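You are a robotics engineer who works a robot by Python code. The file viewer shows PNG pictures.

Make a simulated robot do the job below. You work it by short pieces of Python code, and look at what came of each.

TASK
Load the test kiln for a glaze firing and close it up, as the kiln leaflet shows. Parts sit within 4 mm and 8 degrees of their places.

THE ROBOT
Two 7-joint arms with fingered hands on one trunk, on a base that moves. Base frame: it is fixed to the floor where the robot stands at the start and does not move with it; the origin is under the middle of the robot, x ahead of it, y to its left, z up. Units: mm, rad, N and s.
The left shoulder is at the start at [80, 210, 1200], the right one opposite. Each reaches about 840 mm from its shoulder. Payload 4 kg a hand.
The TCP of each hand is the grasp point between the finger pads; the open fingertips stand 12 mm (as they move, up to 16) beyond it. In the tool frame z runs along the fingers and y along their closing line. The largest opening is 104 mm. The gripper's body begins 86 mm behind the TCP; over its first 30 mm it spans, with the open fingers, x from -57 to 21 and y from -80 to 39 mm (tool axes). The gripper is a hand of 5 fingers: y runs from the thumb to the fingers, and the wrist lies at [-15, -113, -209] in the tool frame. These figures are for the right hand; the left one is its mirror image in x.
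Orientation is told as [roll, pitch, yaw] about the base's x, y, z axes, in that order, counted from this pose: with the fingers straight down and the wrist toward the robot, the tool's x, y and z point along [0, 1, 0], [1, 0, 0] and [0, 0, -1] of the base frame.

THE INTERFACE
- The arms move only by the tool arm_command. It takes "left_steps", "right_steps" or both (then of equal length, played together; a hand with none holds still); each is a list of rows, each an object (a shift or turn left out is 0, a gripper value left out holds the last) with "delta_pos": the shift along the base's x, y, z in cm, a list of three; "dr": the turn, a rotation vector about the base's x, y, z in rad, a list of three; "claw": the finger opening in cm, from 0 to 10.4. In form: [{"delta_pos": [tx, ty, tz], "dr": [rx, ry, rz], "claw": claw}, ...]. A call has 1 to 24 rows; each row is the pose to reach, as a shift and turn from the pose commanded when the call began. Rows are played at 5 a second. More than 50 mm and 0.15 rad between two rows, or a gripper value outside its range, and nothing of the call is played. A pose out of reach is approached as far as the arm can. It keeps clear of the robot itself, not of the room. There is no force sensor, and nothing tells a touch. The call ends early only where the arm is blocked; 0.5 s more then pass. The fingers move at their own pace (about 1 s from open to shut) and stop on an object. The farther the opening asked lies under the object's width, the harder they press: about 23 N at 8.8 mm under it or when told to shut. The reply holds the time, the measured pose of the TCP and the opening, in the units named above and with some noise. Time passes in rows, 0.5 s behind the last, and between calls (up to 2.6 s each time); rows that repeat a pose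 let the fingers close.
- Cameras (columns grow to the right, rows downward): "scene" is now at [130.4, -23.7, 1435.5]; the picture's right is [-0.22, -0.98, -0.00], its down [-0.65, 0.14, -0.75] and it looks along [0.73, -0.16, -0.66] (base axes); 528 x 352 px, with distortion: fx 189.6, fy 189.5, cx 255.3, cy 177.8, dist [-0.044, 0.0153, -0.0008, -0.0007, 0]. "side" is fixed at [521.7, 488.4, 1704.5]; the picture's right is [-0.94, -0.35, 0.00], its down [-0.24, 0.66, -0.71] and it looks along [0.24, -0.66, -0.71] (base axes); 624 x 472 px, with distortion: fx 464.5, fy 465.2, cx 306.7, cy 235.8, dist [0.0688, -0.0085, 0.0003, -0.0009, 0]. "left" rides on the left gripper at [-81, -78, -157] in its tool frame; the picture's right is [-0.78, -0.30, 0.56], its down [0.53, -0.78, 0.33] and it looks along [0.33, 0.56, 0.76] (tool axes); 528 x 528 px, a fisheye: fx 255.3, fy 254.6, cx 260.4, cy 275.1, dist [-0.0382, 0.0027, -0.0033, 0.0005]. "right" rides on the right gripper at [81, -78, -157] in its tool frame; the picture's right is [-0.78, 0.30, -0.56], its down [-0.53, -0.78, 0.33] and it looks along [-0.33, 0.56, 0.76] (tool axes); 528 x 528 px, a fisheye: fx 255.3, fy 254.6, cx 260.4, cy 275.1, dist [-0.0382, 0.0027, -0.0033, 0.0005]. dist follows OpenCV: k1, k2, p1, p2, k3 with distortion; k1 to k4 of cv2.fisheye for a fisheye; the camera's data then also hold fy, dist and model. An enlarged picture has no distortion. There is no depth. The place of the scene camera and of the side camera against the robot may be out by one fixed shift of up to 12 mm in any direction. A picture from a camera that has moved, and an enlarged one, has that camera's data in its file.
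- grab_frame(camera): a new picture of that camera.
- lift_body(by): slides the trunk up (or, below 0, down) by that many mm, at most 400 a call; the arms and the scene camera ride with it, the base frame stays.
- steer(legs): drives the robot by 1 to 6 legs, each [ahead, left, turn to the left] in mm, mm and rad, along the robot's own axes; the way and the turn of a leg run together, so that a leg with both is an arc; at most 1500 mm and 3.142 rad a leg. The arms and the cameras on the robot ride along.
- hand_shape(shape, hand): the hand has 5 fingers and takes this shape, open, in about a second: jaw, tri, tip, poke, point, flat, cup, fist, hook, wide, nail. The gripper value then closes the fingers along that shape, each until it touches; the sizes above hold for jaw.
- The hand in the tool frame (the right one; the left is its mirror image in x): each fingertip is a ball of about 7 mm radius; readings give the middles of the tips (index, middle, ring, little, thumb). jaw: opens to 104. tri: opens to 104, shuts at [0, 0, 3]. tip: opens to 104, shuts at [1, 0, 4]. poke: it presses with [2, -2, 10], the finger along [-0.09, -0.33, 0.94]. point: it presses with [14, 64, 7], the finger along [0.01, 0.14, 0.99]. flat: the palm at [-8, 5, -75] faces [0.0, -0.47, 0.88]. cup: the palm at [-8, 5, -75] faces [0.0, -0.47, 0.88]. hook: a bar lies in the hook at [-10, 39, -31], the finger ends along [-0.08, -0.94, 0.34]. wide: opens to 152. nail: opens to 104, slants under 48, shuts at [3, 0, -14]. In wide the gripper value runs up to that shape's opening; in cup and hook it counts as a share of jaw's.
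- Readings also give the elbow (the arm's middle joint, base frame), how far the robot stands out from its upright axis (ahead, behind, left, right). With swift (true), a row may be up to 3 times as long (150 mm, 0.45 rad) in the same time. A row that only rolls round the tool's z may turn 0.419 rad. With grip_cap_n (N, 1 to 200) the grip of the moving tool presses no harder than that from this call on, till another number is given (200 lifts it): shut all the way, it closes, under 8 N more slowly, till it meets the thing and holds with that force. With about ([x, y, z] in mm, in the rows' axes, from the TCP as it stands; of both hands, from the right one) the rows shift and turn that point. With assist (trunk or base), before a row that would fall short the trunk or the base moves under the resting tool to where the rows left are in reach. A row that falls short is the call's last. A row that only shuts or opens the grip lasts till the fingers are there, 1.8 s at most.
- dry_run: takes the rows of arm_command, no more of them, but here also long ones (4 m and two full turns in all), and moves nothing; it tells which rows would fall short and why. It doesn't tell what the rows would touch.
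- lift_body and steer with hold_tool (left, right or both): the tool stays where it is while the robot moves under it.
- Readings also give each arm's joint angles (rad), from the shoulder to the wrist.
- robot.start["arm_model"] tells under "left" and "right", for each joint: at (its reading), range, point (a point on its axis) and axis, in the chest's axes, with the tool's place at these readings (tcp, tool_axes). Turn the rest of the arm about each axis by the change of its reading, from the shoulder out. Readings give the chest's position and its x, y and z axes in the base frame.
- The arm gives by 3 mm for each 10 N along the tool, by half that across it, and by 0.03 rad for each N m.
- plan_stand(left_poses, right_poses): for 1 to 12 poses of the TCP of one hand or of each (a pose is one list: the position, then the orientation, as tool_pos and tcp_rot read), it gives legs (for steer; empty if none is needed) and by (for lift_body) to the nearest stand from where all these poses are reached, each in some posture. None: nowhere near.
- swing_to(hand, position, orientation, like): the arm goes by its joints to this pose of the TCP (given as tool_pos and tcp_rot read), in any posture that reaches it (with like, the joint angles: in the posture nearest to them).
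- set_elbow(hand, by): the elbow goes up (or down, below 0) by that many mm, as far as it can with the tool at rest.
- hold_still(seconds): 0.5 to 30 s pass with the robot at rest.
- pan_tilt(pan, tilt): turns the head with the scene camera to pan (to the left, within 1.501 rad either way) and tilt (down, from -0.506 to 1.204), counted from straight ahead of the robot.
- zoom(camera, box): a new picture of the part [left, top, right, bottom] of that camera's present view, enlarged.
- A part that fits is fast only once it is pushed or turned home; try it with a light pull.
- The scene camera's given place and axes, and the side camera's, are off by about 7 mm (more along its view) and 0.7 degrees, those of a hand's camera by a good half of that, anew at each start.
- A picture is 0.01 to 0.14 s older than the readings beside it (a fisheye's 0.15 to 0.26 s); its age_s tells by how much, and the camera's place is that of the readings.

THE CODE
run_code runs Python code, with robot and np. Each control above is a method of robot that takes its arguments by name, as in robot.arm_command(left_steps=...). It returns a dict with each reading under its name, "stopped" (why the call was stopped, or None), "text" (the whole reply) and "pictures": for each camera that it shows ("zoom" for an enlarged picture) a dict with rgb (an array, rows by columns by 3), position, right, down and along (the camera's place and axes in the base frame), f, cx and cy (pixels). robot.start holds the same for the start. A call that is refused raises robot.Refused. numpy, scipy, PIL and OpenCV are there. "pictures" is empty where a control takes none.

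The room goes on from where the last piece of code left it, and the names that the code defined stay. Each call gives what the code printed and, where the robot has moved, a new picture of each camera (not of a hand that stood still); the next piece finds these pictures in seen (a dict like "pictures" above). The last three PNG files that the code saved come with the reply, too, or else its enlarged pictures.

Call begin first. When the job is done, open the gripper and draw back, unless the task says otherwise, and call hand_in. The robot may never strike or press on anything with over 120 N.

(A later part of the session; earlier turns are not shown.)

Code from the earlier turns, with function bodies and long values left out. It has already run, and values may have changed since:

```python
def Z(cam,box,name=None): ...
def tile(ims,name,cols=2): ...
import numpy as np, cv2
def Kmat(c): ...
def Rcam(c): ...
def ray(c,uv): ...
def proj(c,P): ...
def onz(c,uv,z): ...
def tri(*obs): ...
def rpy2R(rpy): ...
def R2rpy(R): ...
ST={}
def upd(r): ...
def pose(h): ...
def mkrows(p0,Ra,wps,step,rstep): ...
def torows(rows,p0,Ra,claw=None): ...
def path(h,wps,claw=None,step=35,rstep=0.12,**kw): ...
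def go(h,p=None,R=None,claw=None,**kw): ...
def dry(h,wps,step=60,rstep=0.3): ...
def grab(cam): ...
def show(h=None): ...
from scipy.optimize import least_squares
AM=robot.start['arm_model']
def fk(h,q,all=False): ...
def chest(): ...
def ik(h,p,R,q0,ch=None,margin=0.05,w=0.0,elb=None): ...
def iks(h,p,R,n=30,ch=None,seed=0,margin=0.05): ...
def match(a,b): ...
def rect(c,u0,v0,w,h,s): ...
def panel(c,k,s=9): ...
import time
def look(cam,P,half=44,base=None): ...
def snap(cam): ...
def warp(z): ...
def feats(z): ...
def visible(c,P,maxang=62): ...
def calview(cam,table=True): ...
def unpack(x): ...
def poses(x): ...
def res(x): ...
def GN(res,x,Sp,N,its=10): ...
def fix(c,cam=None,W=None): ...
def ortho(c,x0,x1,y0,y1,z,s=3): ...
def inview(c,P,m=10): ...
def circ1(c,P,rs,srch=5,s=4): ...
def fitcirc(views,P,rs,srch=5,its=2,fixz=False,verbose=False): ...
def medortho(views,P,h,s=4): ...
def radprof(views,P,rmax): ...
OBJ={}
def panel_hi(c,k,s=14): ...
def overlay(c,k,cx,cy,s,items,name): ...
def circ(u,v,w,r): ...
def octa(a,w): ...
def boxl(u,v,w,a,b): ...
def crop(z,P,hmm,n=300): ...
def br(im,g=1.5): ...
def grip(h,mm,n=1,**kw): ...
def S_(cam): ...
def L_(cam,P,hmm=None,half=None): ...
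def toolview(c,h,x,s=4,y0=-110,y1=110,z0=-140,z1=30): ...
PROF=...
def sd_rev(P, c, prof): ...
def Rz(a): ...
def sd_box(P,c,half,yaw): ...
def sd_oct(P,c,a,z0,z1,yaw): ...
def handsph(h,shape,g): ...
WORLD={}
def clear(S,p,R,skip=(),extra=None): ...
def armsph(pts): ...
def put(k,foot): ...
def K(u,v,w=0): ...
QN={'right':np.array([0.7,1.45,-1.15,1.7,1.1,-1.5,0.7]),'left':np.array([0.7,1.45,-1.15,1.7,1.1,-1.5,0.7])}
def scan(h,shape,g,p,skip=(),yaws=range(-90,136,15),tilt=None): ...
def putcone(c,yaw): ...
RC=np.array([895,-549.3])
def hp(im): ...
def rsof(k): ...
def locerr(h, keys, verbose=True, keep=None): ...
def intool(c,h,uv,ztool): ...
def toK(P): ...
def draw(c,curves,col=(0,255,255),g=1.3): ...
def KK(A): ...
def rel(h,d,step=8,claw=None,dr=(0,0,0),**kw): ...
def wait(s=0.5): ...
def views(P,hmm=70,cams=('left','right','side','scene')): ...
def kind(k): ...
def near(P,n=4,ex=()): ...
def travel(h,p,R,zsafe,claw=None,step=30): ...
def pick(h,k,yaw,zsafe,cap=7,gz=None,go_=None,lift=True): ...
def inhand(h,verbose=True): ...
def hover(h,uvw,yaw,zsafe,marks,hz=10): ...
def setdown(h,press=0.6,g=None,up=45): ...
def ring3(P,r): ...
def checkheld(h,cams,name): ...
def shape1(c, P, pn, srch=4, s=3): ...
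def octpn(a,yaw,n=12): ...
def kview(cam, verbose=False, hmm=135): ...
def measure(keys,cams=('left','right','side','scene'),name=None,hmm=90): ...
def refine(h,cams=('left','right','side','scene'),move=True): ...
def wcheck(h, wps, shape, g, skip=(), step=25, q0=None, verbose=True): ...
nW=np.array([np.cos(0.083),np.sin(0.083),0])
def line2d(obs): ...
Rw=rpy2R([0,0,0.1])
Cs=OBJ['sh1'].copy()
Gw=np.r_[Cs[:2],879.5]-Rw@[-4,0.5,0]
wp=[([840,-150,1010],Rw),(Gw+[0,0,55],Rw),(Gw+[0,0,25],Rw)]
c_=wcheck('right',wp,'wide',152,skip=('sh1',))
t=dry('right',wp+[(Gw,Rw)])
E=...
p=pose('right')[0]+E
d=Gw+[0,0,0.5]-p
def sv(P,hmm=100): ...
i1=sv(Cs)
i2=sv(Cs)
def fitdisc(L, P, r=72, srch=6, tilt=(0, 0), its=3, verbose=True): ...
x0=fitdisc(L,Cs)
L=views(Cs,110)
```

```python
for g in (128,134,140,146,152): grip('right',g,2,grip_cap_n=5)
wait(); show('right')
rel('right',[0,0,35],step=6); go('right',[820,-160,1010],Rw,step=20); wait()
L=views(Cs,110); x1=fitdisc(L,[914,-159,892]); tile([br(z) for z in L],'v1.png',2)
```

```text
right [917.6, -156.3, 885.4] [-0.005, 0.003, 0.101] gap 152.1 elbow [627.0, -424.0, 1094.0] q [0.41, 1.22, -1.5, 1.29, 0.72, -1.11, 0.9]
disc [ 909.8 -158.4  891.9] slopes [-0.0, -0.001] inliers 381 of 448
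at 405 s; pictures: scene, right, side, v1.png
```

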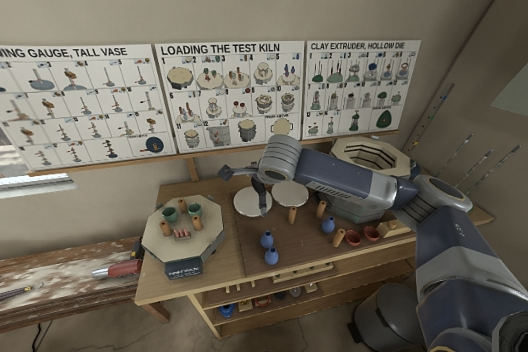

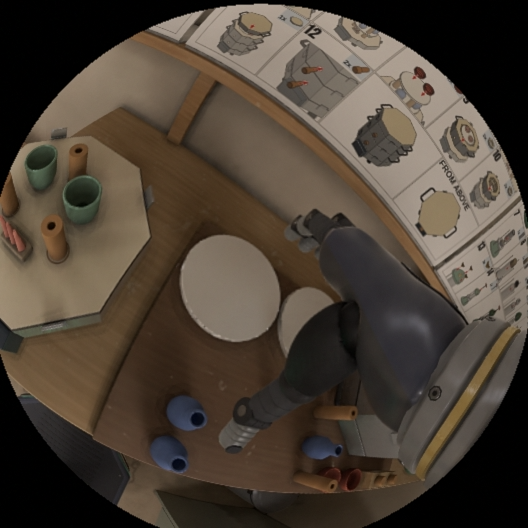

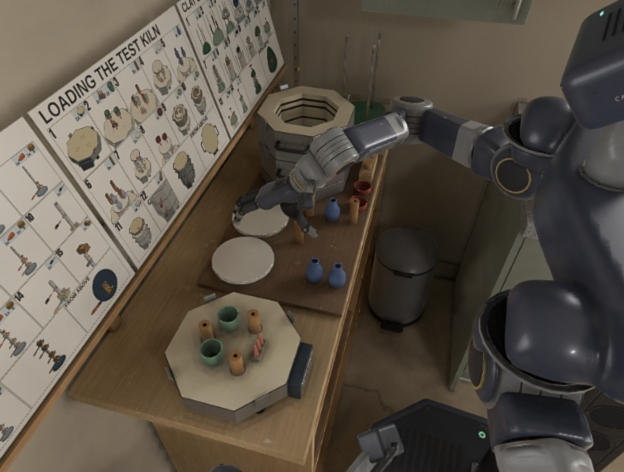

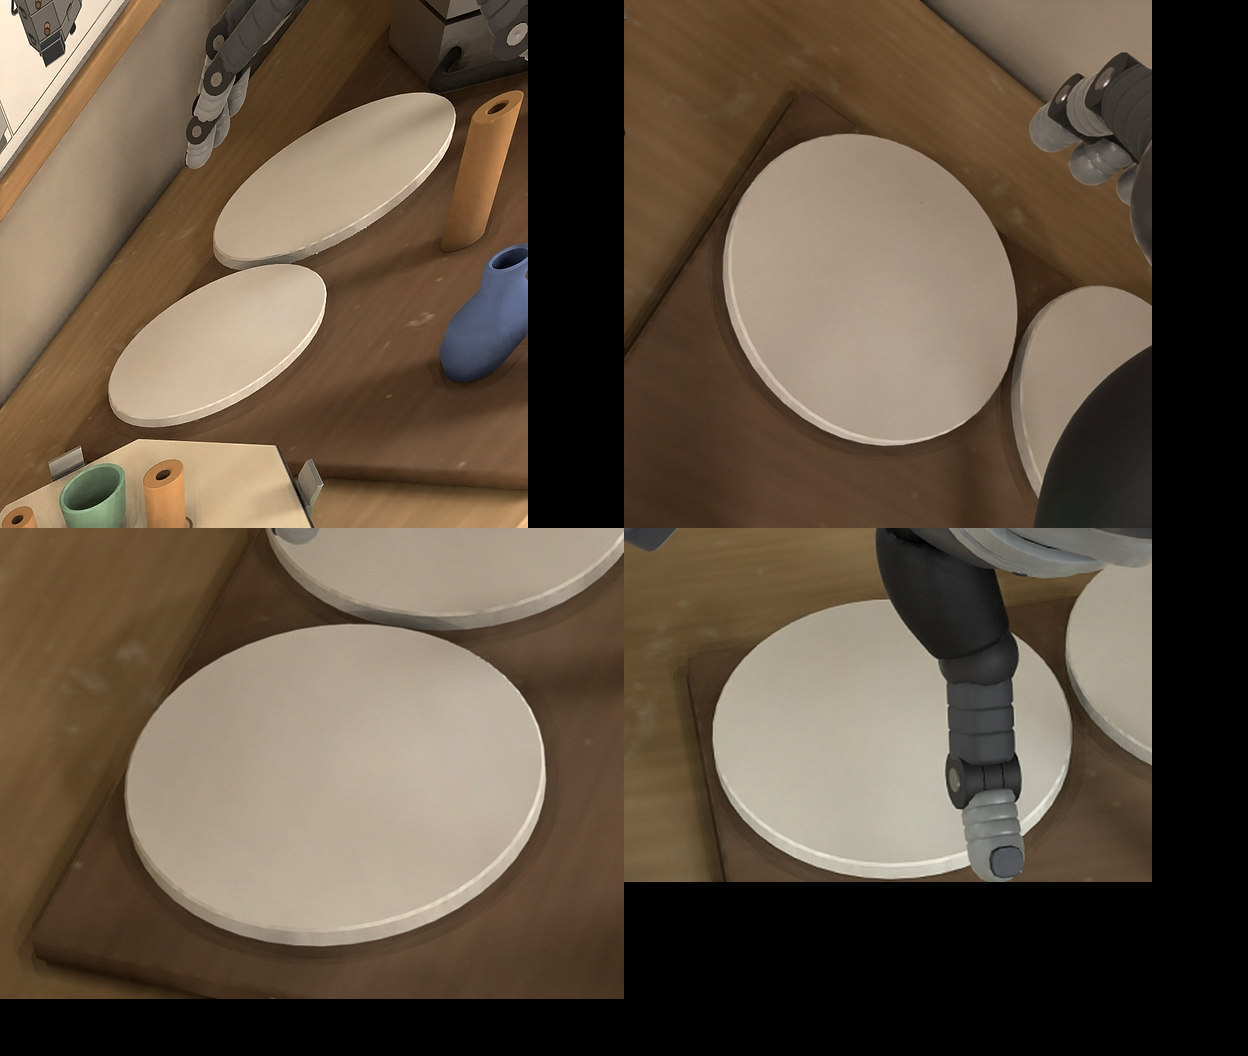

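```python
OBJ['sh1']=np.array([909.8,-158.4,891.9]); put('sh1',OBJ['sh1']-[0,0,8])
# ring stack in more detail
WORLD['stack']=(sd_oct,RC,121,860,1073,0.083)
for i in range(4): a=0.083+np.pi/4+i*np.pi/2; WORLD[f'stab{i}']=(sd_box,np.r_[RC+125*np.array([np.cos(a),np.sin(a)]),1030],np.array([5,13,60]),a)
WORLD['handles']=(sd_box,np.r_[RC,960],np.array([46,154,95]),0.083)
def rimpose(h,Cc,az,tau,g,off=0.0,dz=0.0):
    # Cc: middle of the disc (mid thickness); index side faces the disc
    rr=np.array([np.cos(az),np.sin(az),0]); half=g/2+7.5; dist=np.sqrt(79.3**2-half**2)+off
    R=rpy2R([tau,0,az+np.pi/2]) if h=='right' else rpy2R([-tau,0,az-np.pi/2])
    return np.array(Cc)+rr*dist+[0,0,dz]-R@[0,-0.5,3.6],R
def pairclear(PL,PR,shape,g,ptsL=None,ptsR=None):
    A=handsph('left',shape,g); B=handsph('right',shape,g)
    A=np.c_[A[:,:3]@PL[1].T+PL[0],A[:,3]]; B=np.c_[B[:,:3]@PR[1].T+PR[0],B[:,3]]
    if ptsL is not None: A=np.vstack([A,armsph(ptsL)]); B=np.vstack([B,armsph(ptsR)])
    return round(float((np.linalg.norm(A[:,None,:3]-B[None,:,:3],axis=2)-A[:,None,3]-B[None,:,3]).min()),1)
def evalpose(h,p,R,shape,g,skip=(),ch=None,q0=None):
    rg=np.array(AM[h]['range']); q,e,pts=ik(h,p,R,QN[h] if q0 is None else q0,ch); mg=np.min(np.r_[q-rg[:,0],rg[:,1]-q])
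    return clear(handsph(h,shape,g),p,R,skip,armsph(pts)),round(e,1),round(mg,2),q,pts
Cc=OBJ['sh1']-[0,0,4]; rad=np.radians
for az in(-75,-82,-90,-97):
    for tau in(10,18,25,32):
        o=[]
        for h,a_ in(('right',az),('left',az+180)):
            P=rimpose(h,Cc,rad(a_),rad(tau),70,5); c,e,mg,q,pts=evalpose(h,*P,'tip',70,('sh1',)); o.append((c,e,mg,round(q[3],2)))
        print(az,tau,o)
for tl,tr in((10,25),(15,25),(18,18),(20,20),(25,25),(10,32)):
    print(tl,tr,pairclear(rimpose('left',Cc,rad(95),rad(tl),70,-3),rimpose('right',Cc,rad(-85),rad(tr),70,-3),'tip',70))
```

```text
-75 10 [((2.3, 'sh2'), 0.0, np.float64(1.02), np.float64(1.22)), ((0.1, 'tab3'), 0.0, np.float64(0.68), np.float64(1.3))]
-75 18 [((1.2, 'sh2'), 0.0, np.float64(1.02), np.float64(1.16)), ((-7.2, 'tab3'), 0.0, np.float64(0.78), np.float64(1.38))]
-75 25 [((-12.2, 'handles'), 0.0, np.float64(1.02), np.float64(1.1)), ((-11.0, 'kiln'), 0.0, np.float64(0.87), np.float64(1.43))]
-75 32 [((-37.4, 'handles'), 0.0, np.float64(0.99), np.float64(1.03)), ((-18.1, 'kiln'), 0.0, np.float64(0.98), np.float64(1.47))]
-82 10 [((10.3, 'sh2'), 0.0, np.float64(1.0), np.float64(1.31)), ((2.4, 'tab3'), 0.0, np.float64(0.78), np.float64(1.29))]
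-82 18 [((9.1, 'sh2'), 0.0, np.float64(1.04), np.float64(1.27)), ((-2.7, 'tab3'), 0.0, np.float64(0.88), np.float64(1.34))]
-82 25 [((-1.0, 'handles'), 0.0, np.float64(1.06), np.float64(1.23)), ((-6.3, 'kiln'), 0.0, np.float64(0.97), np.float64(1.38))]
-82 32 [((-25.6, 'handles'), 0.0, np.float64(1.08), np.float64(1.18)), ((-10.5, 'tab3'), 0.0, np.float64(1.07), np.float64(1.4))]
-90 10 [((1.2, 'sh2'), 0.0, np.float64(0.94), np.float64(1.4)), ((4.5, 'tab3'), 0.0, np.float64(0.88), np.float64(1.24))]
-90 18 [((1.3, 'sh2'), 0.0, np.float64(1.02), np.float64(1.39)), ((-3.4, 'tab3'), 0.0, np.float64(0.98), np.float64(1.28))]
-90 25 [((0.5, 'sh2'), 0.0, np.float64(1.07), np.float64(1.36)), ((-6.8, 'tab3'), 0.0, np.float64(1.06), np.float64(1.3))]
-90 32 [((-0.2, 'sh2'), 0.0, np.float64(1.06), np.float64(1.33)), ((-9.5, 'tab3'), 0.0, np.float64(1.15), np.float64(1.3))]
-97 10 [((-5.1, 'sh2'), 0.0, np.float64(0.87), np.float64(1.46)), ((15.2, 'tab3'), 0.0, np.float64(0.96), np.float64(1.19))]
-97 18 [((-5.1, 'sh2'), 0.0, np.float64(0.96), np.float64(1.47)), ((8.5, 'tab3'), 0.0, np.float64(1.05), np.float64(1.2))]
-97 25 [((-5.5, 'sh2'), 0.0, np.float64(1.04), np.float64(1.46)), ((2.2, 'tab3'), 0.0, np.float64(1.12), np.float64(1.2))]
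-97 32 [((-5.8, 'sh2'), 0.0, np.float64(1.01), np.float64(1.44)), ((-0.7, 'tab3'), 0.0, np.float64(1.16), np.float64(1.19))]
10 25 -1.3
15 25 14.9
18 18 1.0
20 20 14.6
25 25 48.8
10 32 22.5
at 405 s; pictures: none, as the robot has not moved
```

```python
def rimpose(h,Cc,az,tau,g,off=0.0,dz=0.0,flip=False):
    rr=np.array([np.cos(az),np.sin(az),0]); half=g/2+7.5; dist=np.sqrt(79.3**2-half**2)+off
    s=(1 if h=='right' else -1)*(-1 if flip else 1)
    R=rpy2R([s*tau,0,az+s*np.pi/2])
    return np.array(Cc)+rr*dist+[0,0,dz]-R@[0,-0.5,3.6],R
def sphs(h,P,shape,g,pts):
    A=handsph(h,shape,g); return np.vstack([np.c_[A[:,:3]@P[1].T+P[0],A[:,3]],armsph(pts)])
def search(Cc,skip,ch,gs=(40,70,95),verbose=8,minc=4):
    cand={}
    for h,azs in(('right',range(-190,-59,7)),('left',range(-10,121,7))):
        L=[]
        for az in azs:
            for tau in(-10,0,10,20,30,40):
                for g in gs:
                    for flip in((False,True) if h=='right' and az<-130 else (False,)):
                        P=rimpose(h,Cc,rad(az),rad(tau),g,4,flip=flip); S=handsph(h,'tip',g)
                        c=min(clear(S,P[0]+[0,0,dz],P[1],skip) for dz in(0,20))
                        if c[0]<minc: continue
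                        c2,e,mg,q,pts=evalpose(h,*P,'tip',g,skip,ch)
                        if e>1 or mg<0.15 or q[3]<0.6 or c2[0]<minc: continue
                        # the disc itself against all but the two tips
                        Sw=S[:,:3]@P[1].T+P[0]; m=S[:,2]<-20; cd=(sd_rev(Sw[m],Cc-[0,0,4],PROF['sh'])-S[m,3]).min()
                        if cd<5: continue
                        L.append((min(c,c2),az,tau,g,flip,sphs(h,rimpose(h,Cc,rad(az),rad(tau),g,-3,flip=flip),'tip',g,pts),round(mg,2)))
        cand[h]=L
    out=[]
    for a in cand['right']:
        for b in cand['left']:
            if abs(b[1]-a[1]-180)>8: continue
            A,B=a[5],b[5]; d=(np.linalg.norm(A[:,None,:3]-B[None,:,:3],axis=2)-A[:,None,3]-B[None,:,3]).min()
            out.append((round(min(a[0][0],b[0][0],d*0.6,16)+0.05*min(a[2],15)+0.15*min(b[2],15)+0.02*(a[3]+b[3]),1),a[:5]+a[6:],b[:5]+b[6:],round(d)))
    out.sort(key=lambda o:-o[0])
    for o in out[:verbose]: print(o)
    return out
np.set_printoptions(legacy='1.25')
ch0=(np.array([335,-130,1200.]),np.eye(3))
t0=time.time()
print('sh1 as it lies'); o1=search(OBJ['sh1']-[0,0,4],('sh1',),ch0)
print('sh2 as it lies'); o2=search(OBJ['sh2']-[0,0,4],('sh1','sh2','l1','l2','l3','v1','v2','v3'),(np.array([345,-190,1200.]),np.eye(3)))
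print(time.time()-t0)
```

```text
sh1 as it lies
(18.6, ((20.7, 'handles'), -155, 30, 70, True, 0.82), ((16.4, 'ledge'), 32, -10, 95, False, 0.98), 32)
(18.2, ((15.6, 'l1'), -155, 40, 70, True, 0.91), ((16.4, 'ledge'), 32, -10, 95, False, 0.98), 36)
(17.9, ((20.6, 'handles'), -155, 30, 40, True, 0.83), ((16.4, 'ledge'), 32, -10, 95, False, 0.98), 32)
(17.9, ((16.5, 'l1'), -155, 40, 40, True, 0.91), ((16.4, 'ledge'), 32, -10, 95, False, 0.98), 38)
(16.7, ((12.7, 'sh2'), -92, 20, 95, False, 0.95), ((9.9, 'tab3'), 81, 30, 95, False, 1.12), 40)
(16.2, ((9.4, 'sh2'), -92, 30, 95, False, 1.02), ((15.3, 'tab3'), 81, 20, 95, False, 1.03), 40)
(16.2, ((9.4, 'sh2'), -92, 30, 95, False, 1.02), ((9.9, 'tab3'), 81, 30, 95, False, 1.12), 74)
(15.9, ((14.2, 'handles'), -155, 10, 40, True, 0.59), ((16.4, 'ledge'), 32, -10, 95, False, 0.98), 37)
sh2 as it lies
(-5.5, ((14.0, 'handles'), -162, 40, 40, False, 0.35), ((5.4, 'ledge'), 25, -10, 95, False, 0.66), -12)
(-8.3, ((5.6, 'handles'), -162, 40, 70, False, 0.35), ((5.4, 'ledge'), 25, -10, 95, False, 0.66), -18)
(-12.9, ((4.5, 'handles'), -155, 30, 40, False, 0.3), ((5.4, 'ledge'), 25, -10, 95, False, 0.66), -25)
(-13.1, ((4.5, 'handles'), -155, 30, 40, False, 0.3), ((4.0, 'ledge'), 32, -10, 70, False, 0.72), -24)
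(-14.5, ((15.4, 'handles'), -162, 30, 40, False, 0.17), ((5.4, 'ledge'), 25, -10, 95, False, 0.66), -27)
(-14.5, ((4.5, 'handles'), -155, 30, 40, False, 0.3), ((8.8, 'ledge'), 32, -10, 95, False, 0.76), -27)
(-14.6, ((7.0, 'handles'), -162, 30, 70, False, 0.18), ((5.4, 'ledge'), 25, -10, 95, False, 0.66), -29)
43.51191210746765
at 405 s; pictures: none, as the robot has not moved
```

```python
def rel2(dL,dR,step=8,drL=(0,0,0),drR=(0,0,0),claw=None,**kw):
    dL,dR,drL,drR=[np.array(a,float) for a in(dL,dR,drL,drR)]
    n=int(max(1,np.ceil(max(np.linalg.norm(dL),np.linalg.norm(dR))/step),np.ceil(max(np.linalg.norm(drL),np.linalg.norm(drR))/0.08)))
    while n>0:
        m=min(n,24); f=m/n
        def rows(d,dr):
            o=[{'delta_pos':list(map(float,d*f*i/m/10)),'dr':list(map(float,dr*f*i/m))} for i in range(1,m+1)]
            if claw is not None:
                for r_ in o: r_['claw']=claw/10
            return o
        r=upd(robot.arm_command(left_steps=rows(dL,drL),right_steps=rows(dR,drR),**kw))
        dL,dR,drL,drR=[a*(1-f) for a in(dL,dR,drL,drR)]; n-=m
        if r.get('stopped'): break
    return r
best_=[]
for azR in(-95,-92,-89,-86):
  for azL in(81,84,87,90):
    for tR in(20,24,28):
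      for tL in(18,22,26):
        if abs(azL-azR-180)>5: continue
        PR=rimpose('right',Cc,rad(azR),rad(tR),95,6); PL=rimpose('left',Cc,rad(azL),rad(tL),95,6)
        cR=evalpose('right',*PR,'tip',95,('sh1',))[0]; cL=clear(handsph('left','tip',95),*PL,('sh1',))
        d=pairclear(rimpose('left',Cc,rad(azL),rad(tL),95,-5),rimpose('right',Cc,rad(azR),rad(tR),95,-5),'tip',95)
        best_.append((min(cR[0],cL[0],d*0.4),azR,azL,tR,tL,cR,cL,d))
best_.sort(key=lambda a:-a[0]); print(best_[:4])
_,azR,azL,tR,tL=best_[0][:5]
SG=dict(right=(rad(azR),rad(tR),95,False),left=(rad(azL),rad(tL),95,False))
def sgp(h,Cc,off,dz=0): a,t,g,f=SG[h]; return rimpose(h,Cc,a,t,g,off,dz,f)
go('right',[790,-260,1030],rpy2R([0.2,0,0]),step=25)
for h in('left','right'): upd(robot.hand_shape(shape='tip',hand=h)); grip(h,95,2,grip_cap_n=200)
PR=sgp('right',Cc,8,50); PL=sgp('left',Cc,8,50)
wr=[(PR[0]+[-50,0,40],PR[1]),PR]; wl=[([780,60,1080],PL[1]),(PL[0]+[-40,0,90],PL[1]),PL]
cr=wcheck('right',wr,'tip',95); cl=wcheck('left',wl,'tip',95); print(dry('right',wr)); print(dry('left',wl))
```

```text
[(7.2, -92, 84, 28, 22, (10.0, 'sh2'), (7.2, 'tab3'), 31.2), (7.08, -92, 84, 28, 18, (10.0, 'sh2'), (11.1, 'tab3'), 17.7), (7.0, -92, 84, 24, 22, (10.4, 'sh2'), (7.2, 'tab3'), 17.5), (6.9, -95, 81, 20, 26, (6.9, 'sh2'), (10.5, 'tab3'), 17.6)]
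clearance (40.5, 'sh1', [908.0, -225.0, 941.0]) joint margin 0.67 q [0.8, 1.07, -1.27, 1.44, 1.04, -0.98, 0.71] elbow [ 545. -491. 1050.]
clearance (34.4, 'tab3', [917.0, -92.0, 941.0]) joint margin 0.11 q [0.37, 1.32, -1.47, 1.27, 1.03, -0.89, 0.99] elbow [ 637.  254. 1119.]
every row is in reach
right fingertips at the last pose, as now bent (base frame): [[962.0, -226.0, 939.0], [902.0, -256.0, 979.0], [899.0, -273.0, 979.0], [897.0, -287.0, 979.0], [851.0, -222.0, 939.0]]
every row is in reach
left fingertips at the last pose, as now bent (base frame): [[972.0, -100.0, 936.0], [918.0, -67.0, 980.0], [916.0, -49.0, 981.0], [916.0, -36.0, 984.0], [862.0, -88.0, 937.0]]
at 410 s; pictures: scene, right, left, side
```

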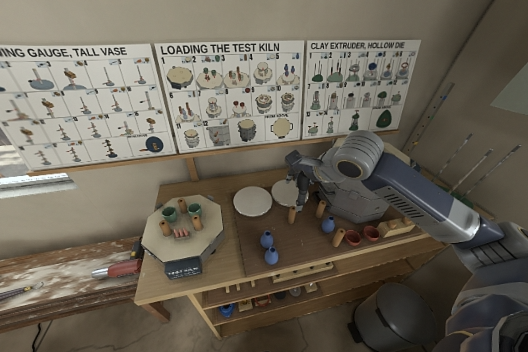

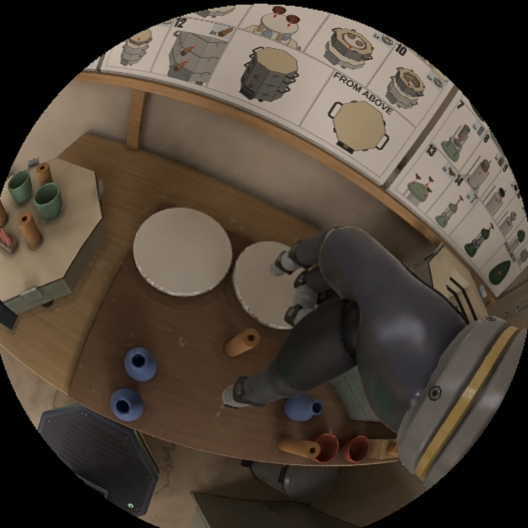

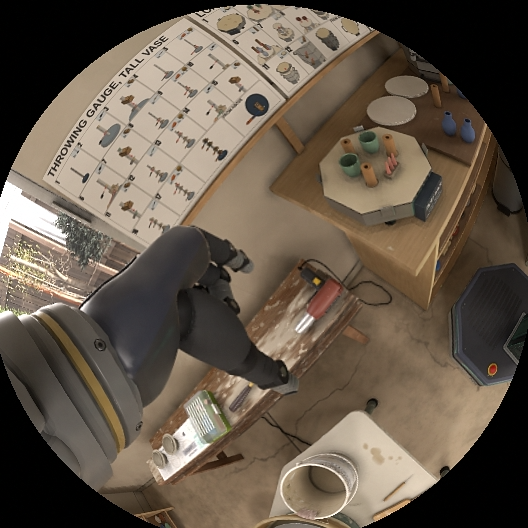

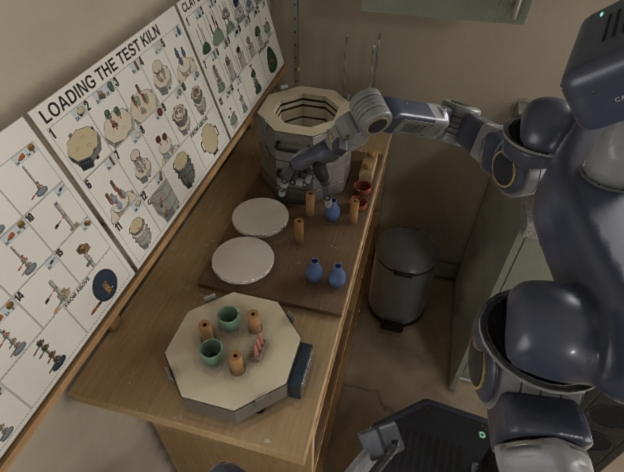

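```python
path('right',wr,step=25); path('left',wl,step=25); wait(); show()
rel2([0,0,-30],[0,0,-30],step=8); wait(); show()
EE={h:locerr(h,['sh1','sh2']) for h in('left','right')}
L=views(Cc,120); tile([br(z) for z in L],'v1.png',2)
```

```text
left [920.0, -93.3, 938.8] [-0.382, -0.001, -0.109] gap 93.3 elbow [635.0, 254.0, 1117.0] q [0.38, 1.31, -1.48, 1.28, 1.02, -0.89, 1.0]
right [906.7, -226.3, 942.7] [0.492, 0.009, -0.032] gap 91.1 elbow [542.0, -495.0, 1054.0] q [0.81, 1.08, -1.28, 1.46, 1.04, -0.99, 0.72]
left [917.8, -92.4, 908.8] [-0.382, -0.001, -0.109] gap 93.3 elbow [633.0, 252.0, 1108.0] q [0.38, 1.27, -1.52, 1.25, 0.99, -0.83, 1.0]
right [906.8, -225.8, 912.6] [0.492, 0.009, -0.032] gap 91.1 elbow [540.0, -490.0, 1036.0] q [0.81, 1.02, -1.3, 1.43, 1.01, -0.94, 0.7]
left landmarks [('sh1', [-0.3, -1.1], 3.86), ('sh2', [-0.3, -1.1], 1.31)] -> [-0.3 -1.   0.1]
right landmarks [('sh1', [0.7, 1.5], 3.08), ('sh2', [0.9, 0.0], 1.92)] -> [0.  0.8 1.6]
at 422 s; pictures: scene, right, left, side, v1.png
```

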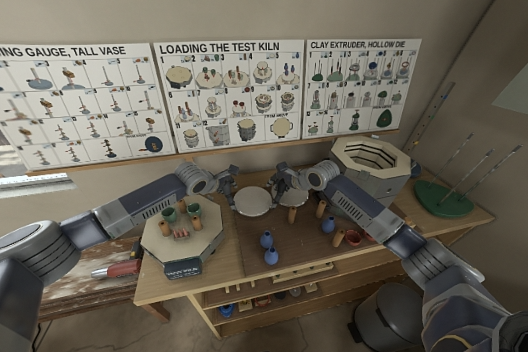

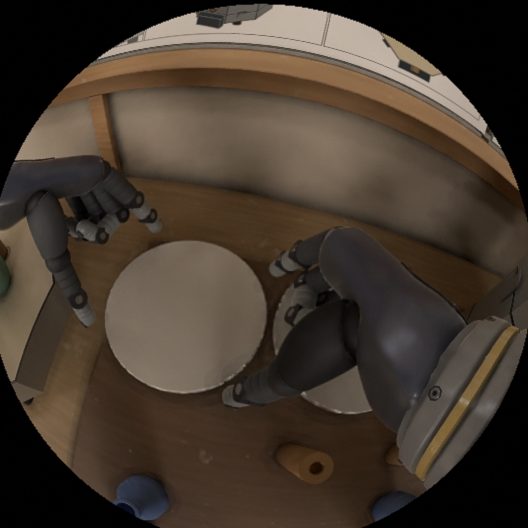

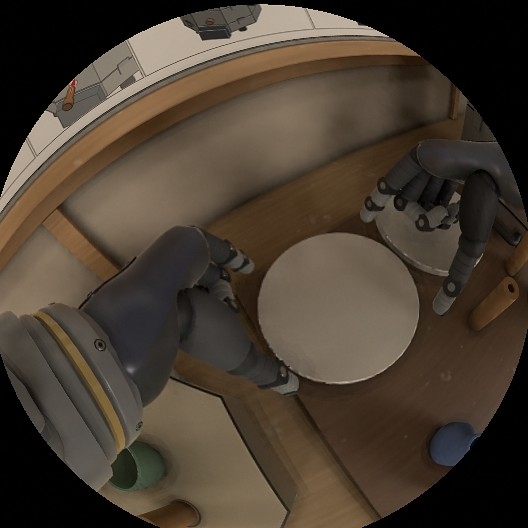

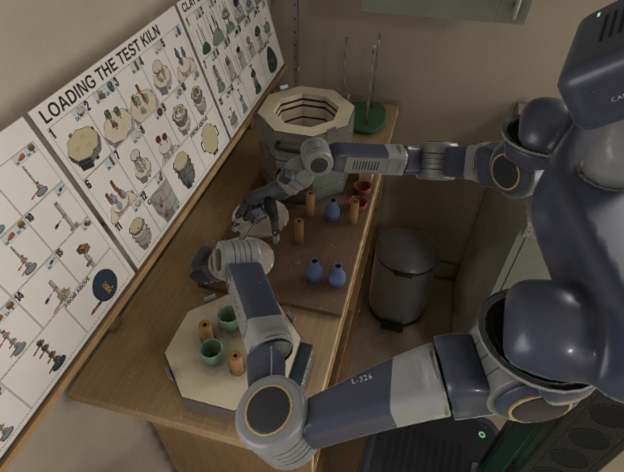

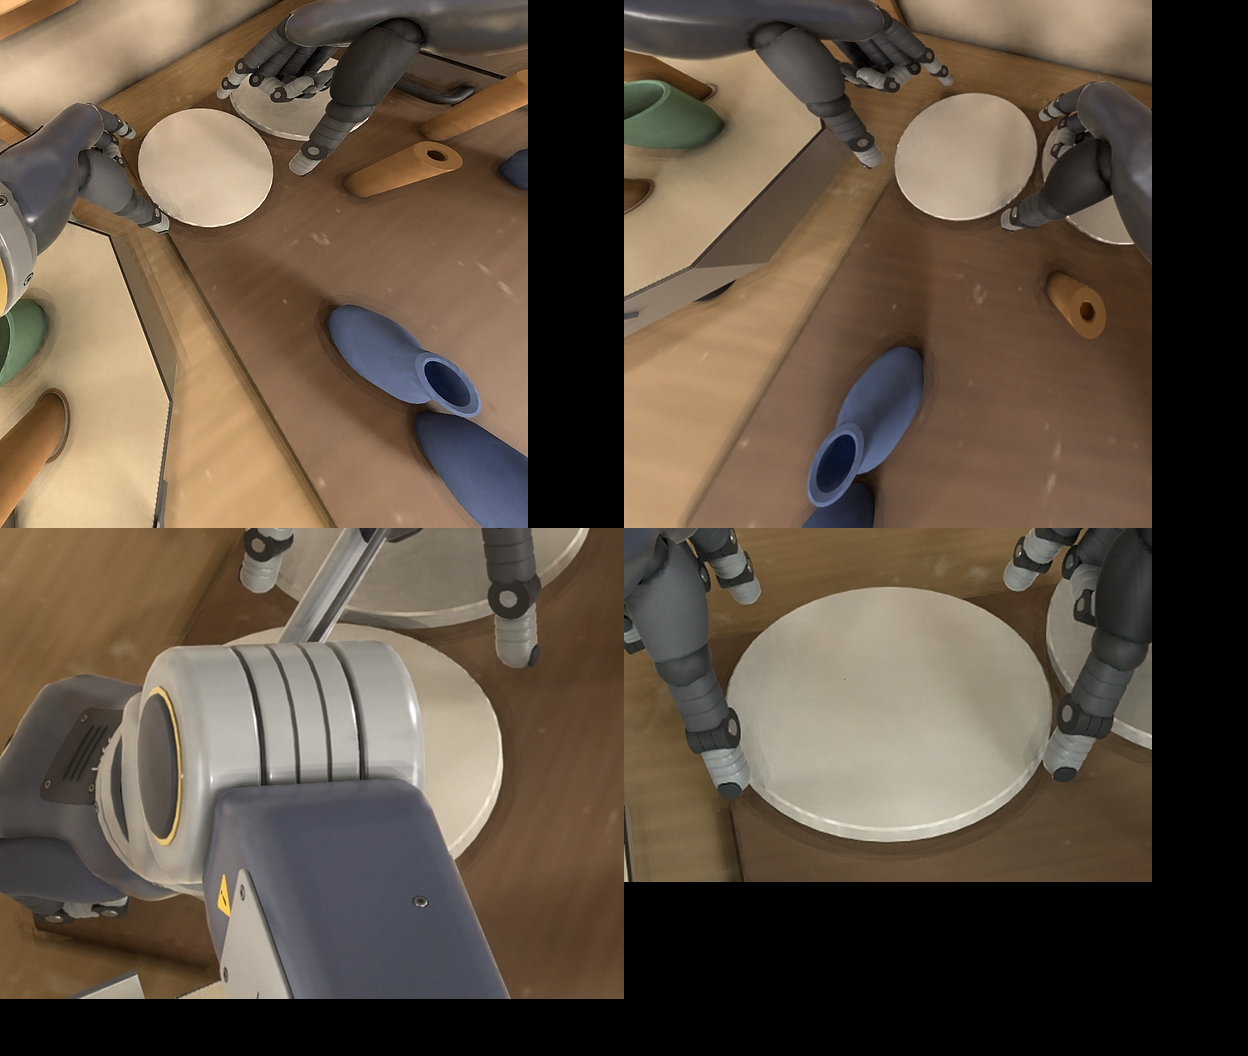

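```python
def tips(h):
    p,R=pose(h); F=np.array(ST[h+'_fingertips']); return p+F[[0,4]]@R.T
def tipinfo(Cc):
    for h in('left','right'):
        T=tips(h)-Cc; print(h,'r',np.hypot(T[:,0],T[:,1]),'dz',T[:,2],'az',np.degrees(np.arctan2(T[:,1],T[:,0])),'tool',np.array(ST[h+'_fingertips'])[[0,4]].tolist(),'tcp',pose(h)[0])
tipinfo(Cc)
d={h:sgp(h,Cc,6,-1.5)[0]-(pose(h)[0]+EE[h]*0.5) for h in('left','right')}; print(d)
rel2(d['left'],d['right'],step=4); wait(); tipinfo(Cc)
rL=np.array([np.cos(SG['left'][0]),np.sin(SG['left'][0]),0]); rR=np.array([np.cos(SG['right'][0]),np.sin(SG['right'][0]),0])
ax=(rL-rR)/np.linalg.norm(rL-rR)
for s_ in(5,2,2):
    rel2(-ax*s_,ax*s_,step=1.5); wait(); print('in',s_); tipinfo(Cc)
S_('left'); a=L_('left',Cc,95); S_('right'); b=L_('right',Cc,95); S_('scene'); c=L_('scene',Cc,110)
fitdisc([a,b,c],OBJ['sh1']); tile([br(z) for z in(a,b,c)],'v1.png',3)
```

```text
left r [85.1 86.3] dz [17.4 17.2] az [ 43.3 124.3] tool [[-0.3, 54.4, 3.9], [0.5, -56.9, 3.7]] tcp [917.8 -92.4 908.8]
right r [85.7 87.1] dz [21.5 22.2] az [ -52.8 -132.5] tool [[-0.5, 54.9, 2.8], [-0.2, -55.9, 3.3]] tcp [ 906.8 -225.8  912.6]
{'left': array([ -0.6,  -1.4, -19.1]), 'right': array([  1.2,   2.2, -23.8])}
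left r [83.2 84.8] dz [-0.9 -1.2] az [ 42.6 125.6] tool [[-0.3, 54.4, 3.9], [0.5, -56.9, 3.7]] tcp [917.1 -94.6 890.4]
right r [85.  84.6] dz [-2.5 -1.8] az [ -51.2 -132.8] tool [[-0.5, 54.9, 2.8], [-0.2, -55.9, 3.3]] tcp [ 908.2 -223.7  888.6]
in 5
left r [79.4 79.5] dz [-0.5 -0.8] az [ 39.1 128. ] tool [[-0.3, 54.4, 3.9], [0.5, -56.9, 3.7]] tcp [ 917.5 -100.9  890.8]
right r [82.  80.9] dz [-3.1 -2.6] az [ -48.8 -134.6] tool [[-0.5, 54.9, 2.8], [-0.2, -55.9, 3.3]] tcp [ 908.9 -219.2  887.9]
in 2
left r [80.  77.7] dz [-1.3 -0.2] az [ 38.3 126.1] tool [[-0.3, 54.4, 3.9], [0.6, -55.0, 2.3]] tcp [ 918.7 -101.3  890.1]
right r [79.5 78.4] dz [-3.3 -2.4] az [ -47.2 -135.4] tool [[-0.5, 54.9, 2.8], [-0.5, -55.0, 2.9]] tcp [ 909.  -216.   887.8]
in 2
left r [77.6 77.2] dz [-1.1 -0.4] az [ 37.3 128.4] tool [[-0.3, 54.4, 3.9], [0.7, -56.2, 2.7]] tcp [ 917.7 -103.7  890.3]
right r [79.6 77.6] dz [-3.2 -2.1] az [ -46.7 -135.6] tool [[-0.5, 54.9, 2.8], [-0.1, -55.2, 2.9]] tcp [ 909.5 -215.6  887.9]
disc [ 911.1 -157.5  891.7] slopes [0.003, -0.002] inliers 260 of 321
at 428 s; pictures: scene, right, left, side, v1.png
```

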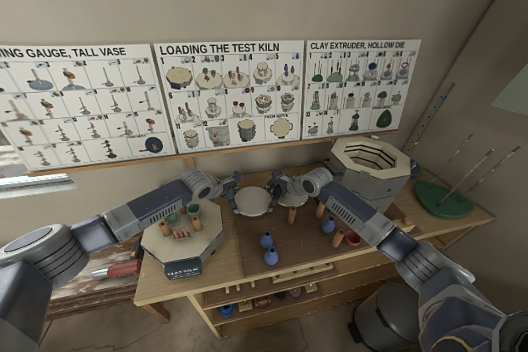

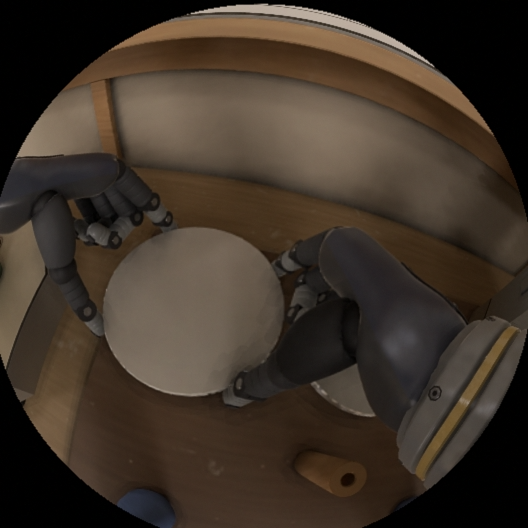

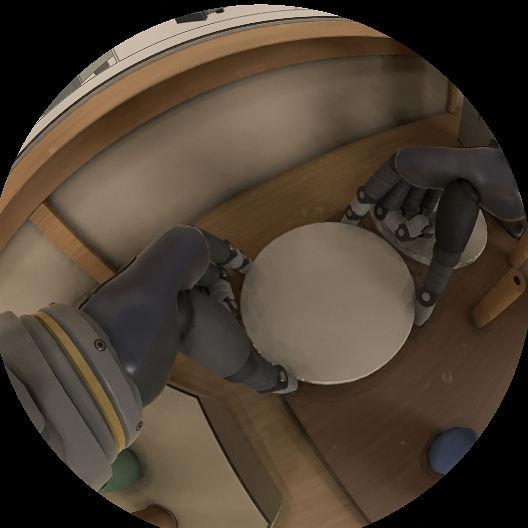

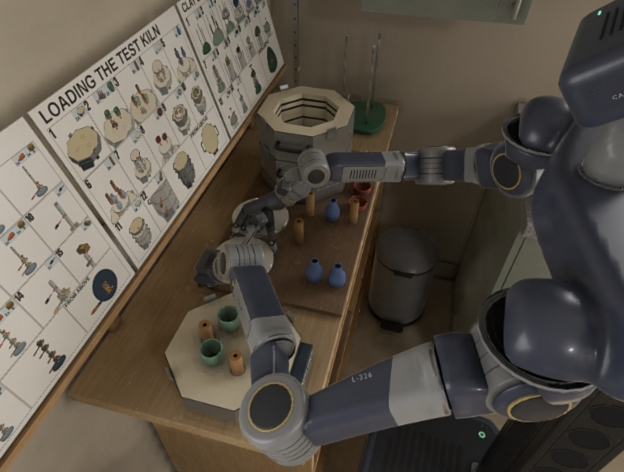

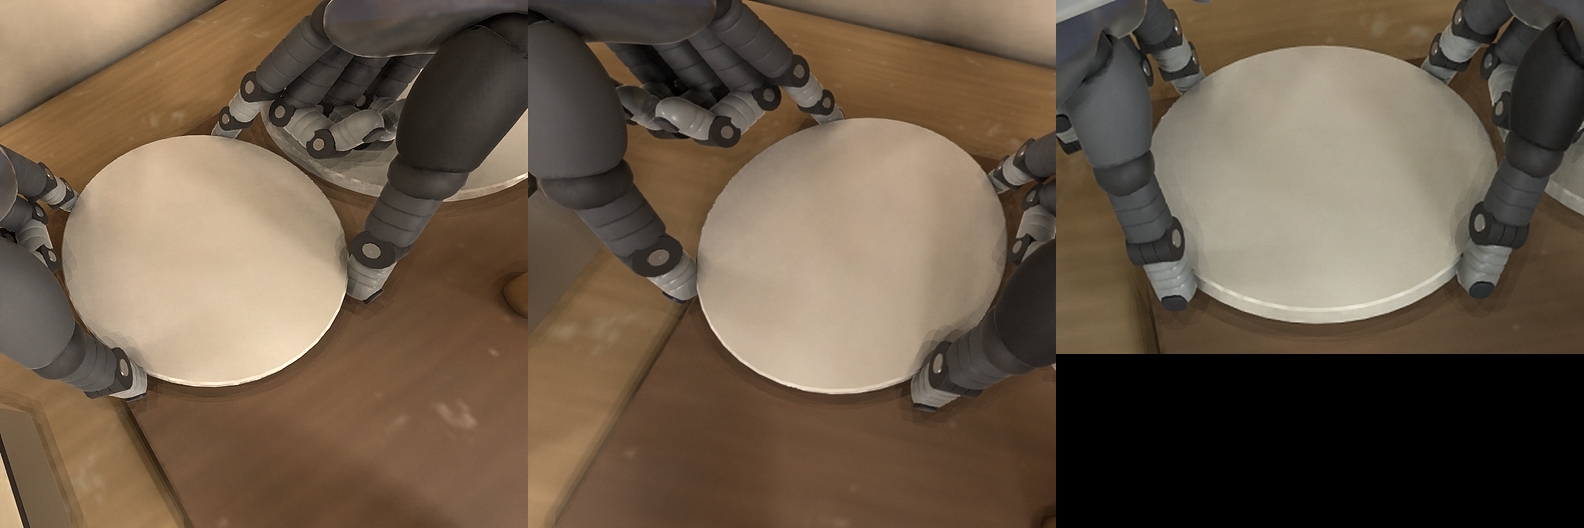

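```python
Cc2=np.array([911.1,-157.5,887.8])
for s_ in(2,1.5,1.5):
    rel2(-ax*s_,ax*s_,step=1.0); wait(); print('in',s_); tipinfo(Cc2)
rel2([0,0,6],[0,0,6],step=1.5); wait(1); print('lifted'); tipinfo(Cc2+[0,0,6])
def disc3(P,name=None,cams=('left','right','scene'),**kw):
    L=[]
    for cam in cams: S_(cam); L.append(L_(cam,P,95 if cam in('left','right') else 110))
    x=fitdisc(L,P,**kw)
    if name: tile([br(z) for z in L],name,3)
    return x
x=disc3(Cc2+[0,0,9],'v1.png')
```

```text
in 2
left r [77.3 77.5] dz [-0.3  0.4] az [ 37.4 128.4] tool [[-0.8, 55.0, 3.1], [0.7, -55.3, 1.8]] tcp [ 918.  -102.7  890.1]
right r [77.9 79.4] dz [-3.1 -2.8] az [ -47.3 -136.8] tool [[-0.5, 54.9, 2.8], [-1.1, -55.9, 2.8]] tcp [ 909.1 -213.9  887.7]
in 1.5
left r [73.2 75.9] dz [-0.5  0.5] az [ 36.2 130.5] tool [[-0.4, 54.1, 3.8], [0.8, -55.2, 1.9]] tcp [ 916.6 -106.2  890.5]
right r [78.  78.9] dz [-3.3 -2.8] az [ -46.8 -136.7] tool [[-0.5, 54.9, 2.8], [-1.1, -55.9, 2.8]] tcp [ 909.6 -213.6  887.6]
in 1.5
left r [75.9 75.5] dz [-1.1  0.2] az [ 36.7 130.5] tool [[0.6, 55.1, 3.0], [-0.4, -55.4, 2.1]] tcp [ 917.3 -105.3  889.8]
right r [78.  77.5] dz [-3.2 -1.5] az [ -45.5 -138. ] tool [[-0.5, 54.9, 2.8], [0.3, -57.5, 1.9]] tcp [ 910.9 -212.3  887.6]
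lifted
left r [73.6 78.3] dz [-2.7 -0.7] az [ 38.9 129.8] tool [[0.9, 51.4, 4.0], [2.2, -56.9, 1.2]] tcp [ 917.4 -105.1  895.1]
right r [73.2 80.3] dz [-4.8 -0.1] az [ -48.3 -139.3] tool [[0.5, 49.5, 5.5], [0.5, -60.2, 1.1]] tcp [ 910.3 -213.2  894. ]
disc [ 909.  -157.3  895.8] slopes [-0.029, -0.009] inliers 237 of 305
at 435 s; pictures: scene, right, left, side, v1.png
```

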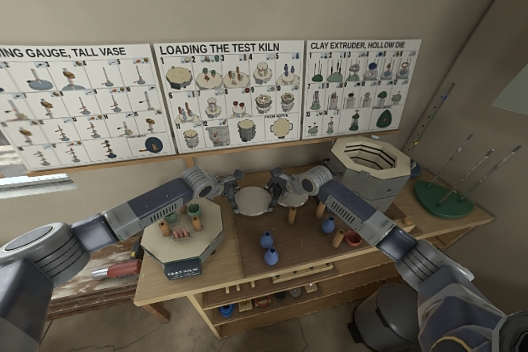

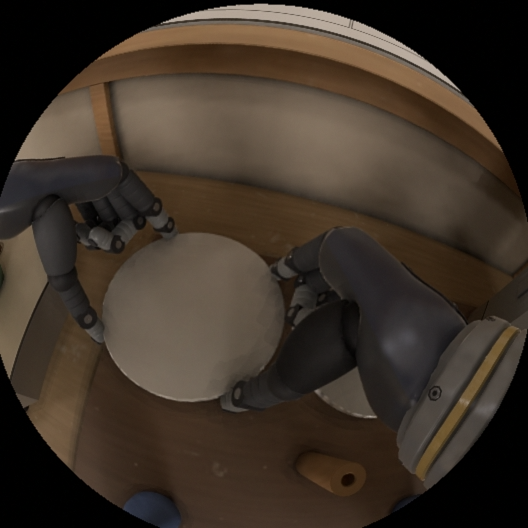

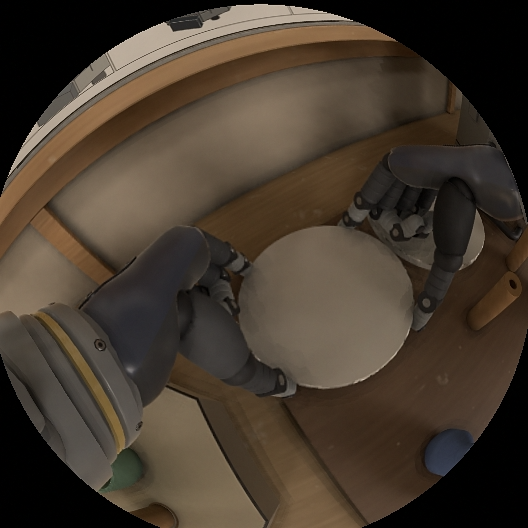

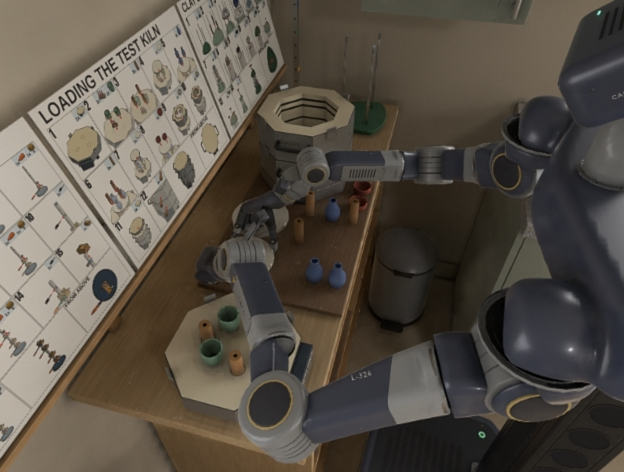

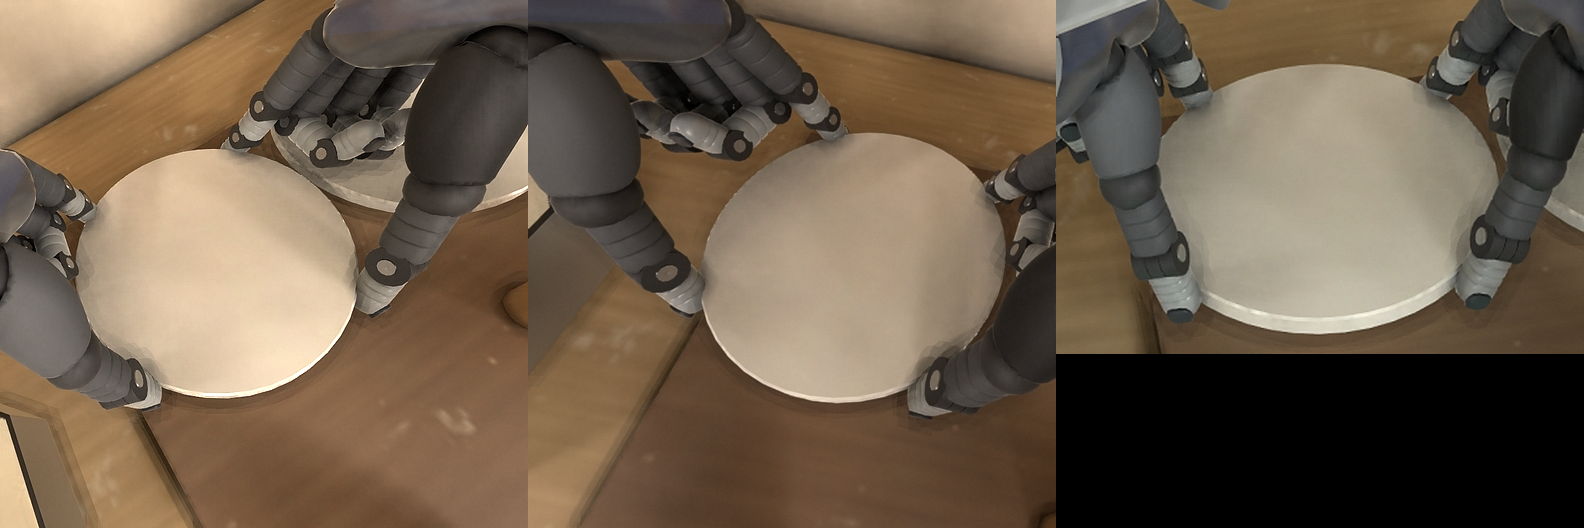

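```python
def contacts(name):
    ims=[]
    for h,cams in(('left',('right','scene')),('right',('left','scene'))):
        for T in tips(h):
            for cam in cams:
                S_(cam); ims.append(br(crop(L_(cam,T,30),T,25,330)))
    tile(ims,name,4)
contacts('v2.png')
wait(5); tipinfo(x[:3]-[0,0,4]); x=disc3(x[:3],tilt=x[3:]); print(ST['left_finger_gap'],ST['right_finger_gap'])
```

```text
left r [75.6 76.6] dz [1.8 1.7] az [ 37.7 128.2] tool [[-0.3, 50.6, 3.3], [2.4, -57.5, 2.1]] tcp [ 918.6 -104.4  896.4]
right r [80.2 77.3] dz [-2.3 -0. ] az [ -44.7 -136.8] tool [[-1.0, 56.9, 3.1], [-0.6, -56.6, 2.0]] tcp [ 909.2 -212.4  893.2]
disc [ 912.6 -157.7  896. ] slopes [-0.017, 0.008] inliers 211 of 314
88.7 93.6
at 440 s; pictures: scene, side, v2.png
```

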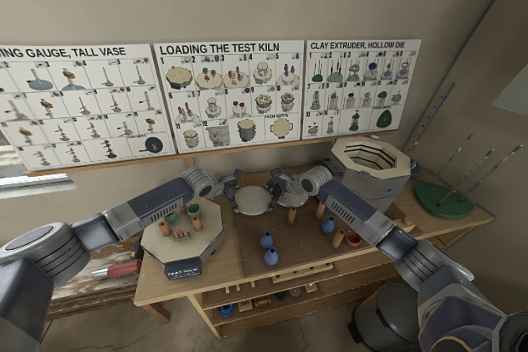

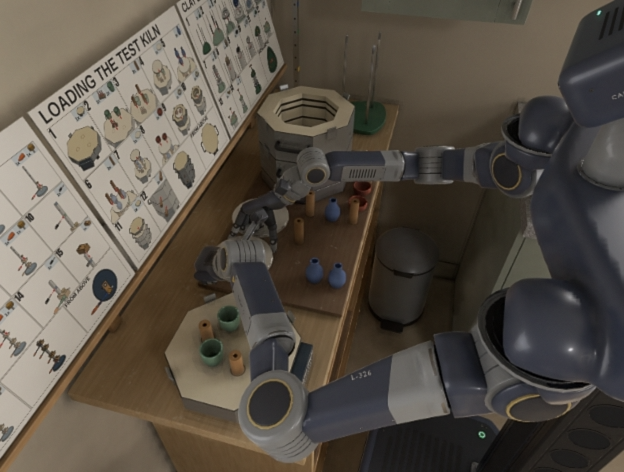

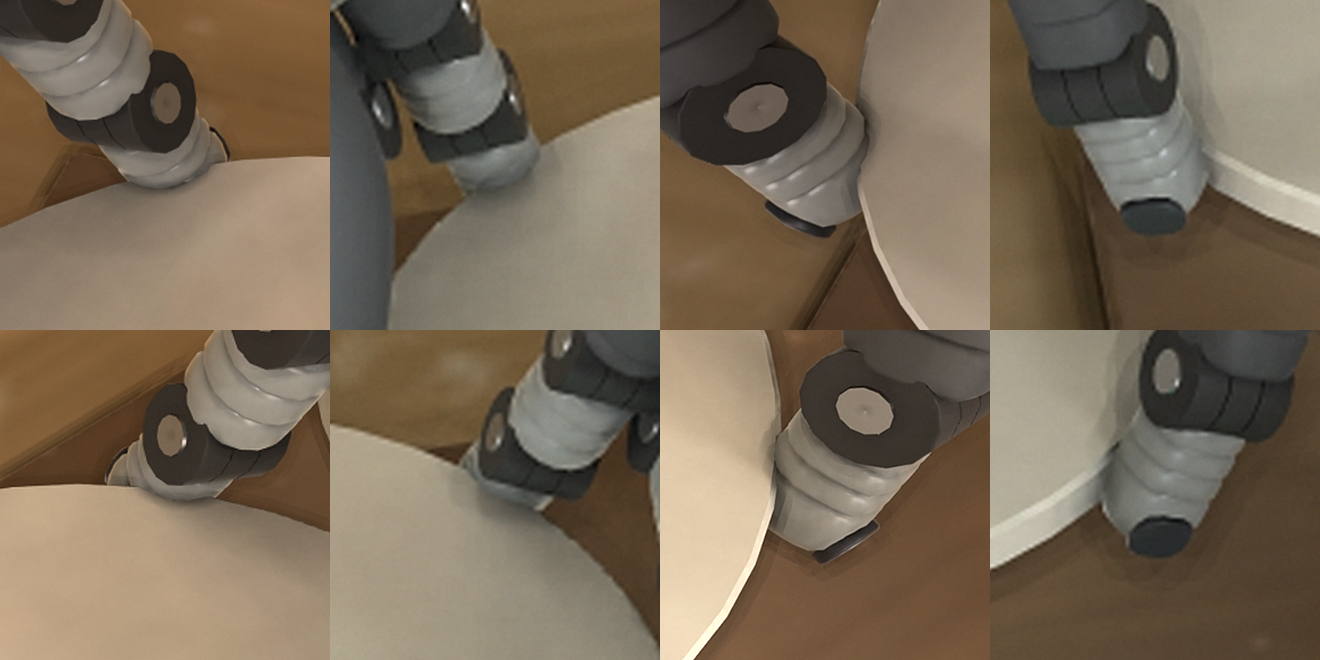

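```python
for i in range(10):
    wait(0.5); print(ST['t'],[(np.array(ST[h+'_fingertips'])[[0,4]].tolist(),ST[h+'_finger_gap'],ST[h+'_tool_pos']) for h in('left','right')])
x=disc3(x[:3],tilt=x[3:]); contacts('v2.png')
```

```text
442.4 [([[-0.3, 50.6, 3.3], [2.4, -57.5, 2.1]], 88.4, [918.6, -104.5, 896.4]), ([[-1.0, 56.9, 3.1], [-0.6, -56.6, 2.0]], 93.8, [909.2, -212.4, 893.3])]
442.9 [([[-0.3, 50.6, 3.3], [2.4, -57.5, 2.1]], 88.4, [918.6, -104.5, 896.4]), ([[-1.0, 56.9, 3.1], [-0.6, -56.6, 2.0]], 93.8, [909.2, -212.4, 893.3])]
443.5 [([[-0.3, 50.6, 3.3], [2.4, -57.5, 2.1]], 88.4, [918.6, -104.5, 896.4]), ([[-1.0, 56.9, 3.1], [-0.6, -56.6, 2.0]], 93.9, [909.2, -212.4, 893.3])]
444.1 [([[-0.3, 50.6, 3.3], [2.4, -57.5, 2.1]], 88.4, [918.6, -104.5, 896.4]), ([[0.4, 58.9, 2.4], [-0.6, -56.6, 2.0]], 93.9, [909.2, -212.4, 893.3])]
444.6 [([[-0.3, 50.6, 3.3], [2.4, -57.5, 2.1]], 88.4, [918.6, -104.5, 896.4]), ([[0.4, 58.9, 2.4], [-0.6, -56.6, 2.0]], 93.9, [909.2, -212.4, 893.3])]
445.2 [([[-0.3, 50.6, 3.3], [2.4, -57.5, 2.1]], 88.4, [918.6, -104.5, 896.4]), ([[-0.5, 57.7, 1.9], [-0.6, -56.6, 2.0]], 94.1, [909.2, -212.3, 893.3])]
445.8 [([[-0.3, 50.6, 3.3], [2.4, -57.5, 2.1]], 88.4, [918.6, -104.5, 896.4]), ([[-0.5, 57.7, 1.9], [-0.6, -56.6, 2.0]], 94.1, [909.2, -212.3, 893.3])]
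446.4 [([[-0.3, 50.6, 3.3], [2.4, -57.5, 2.1]], 88.4, [918.6, -104.4, 896.4]), ([[-0.3, 57.1, 2.8], [-0.6, -56.6, 2.0]], 93.9, [909.3, -212.5, 893.3])]
446.9 [([[-0.3, 50.6, 3.3], [2.4, -57.5, 2.1]], 88.4, [918.5, -104.5, 896.4]), ([[0.4, 58.2, 1.8], [-0.6, -56.6, 2.0]], 94.0, [909.2, -212.4, 893.3])]
447.4 [([[1.0, 51.3, 3.6], [2.4, -57.5, 2.1]], 88.1, [918.3, -104.7, 896.4]), ([[-0.3, 58.1, 3.5], [-0.6, -56.6, 2.0]], 94.0, [909.3, -212.3, 893.3])]
disc [ 912.4 -157.7  895.7] slopes [-0.02, 0.009] inliers 212 of 310
at 449 s; pictures: scene, side, v2.png
```

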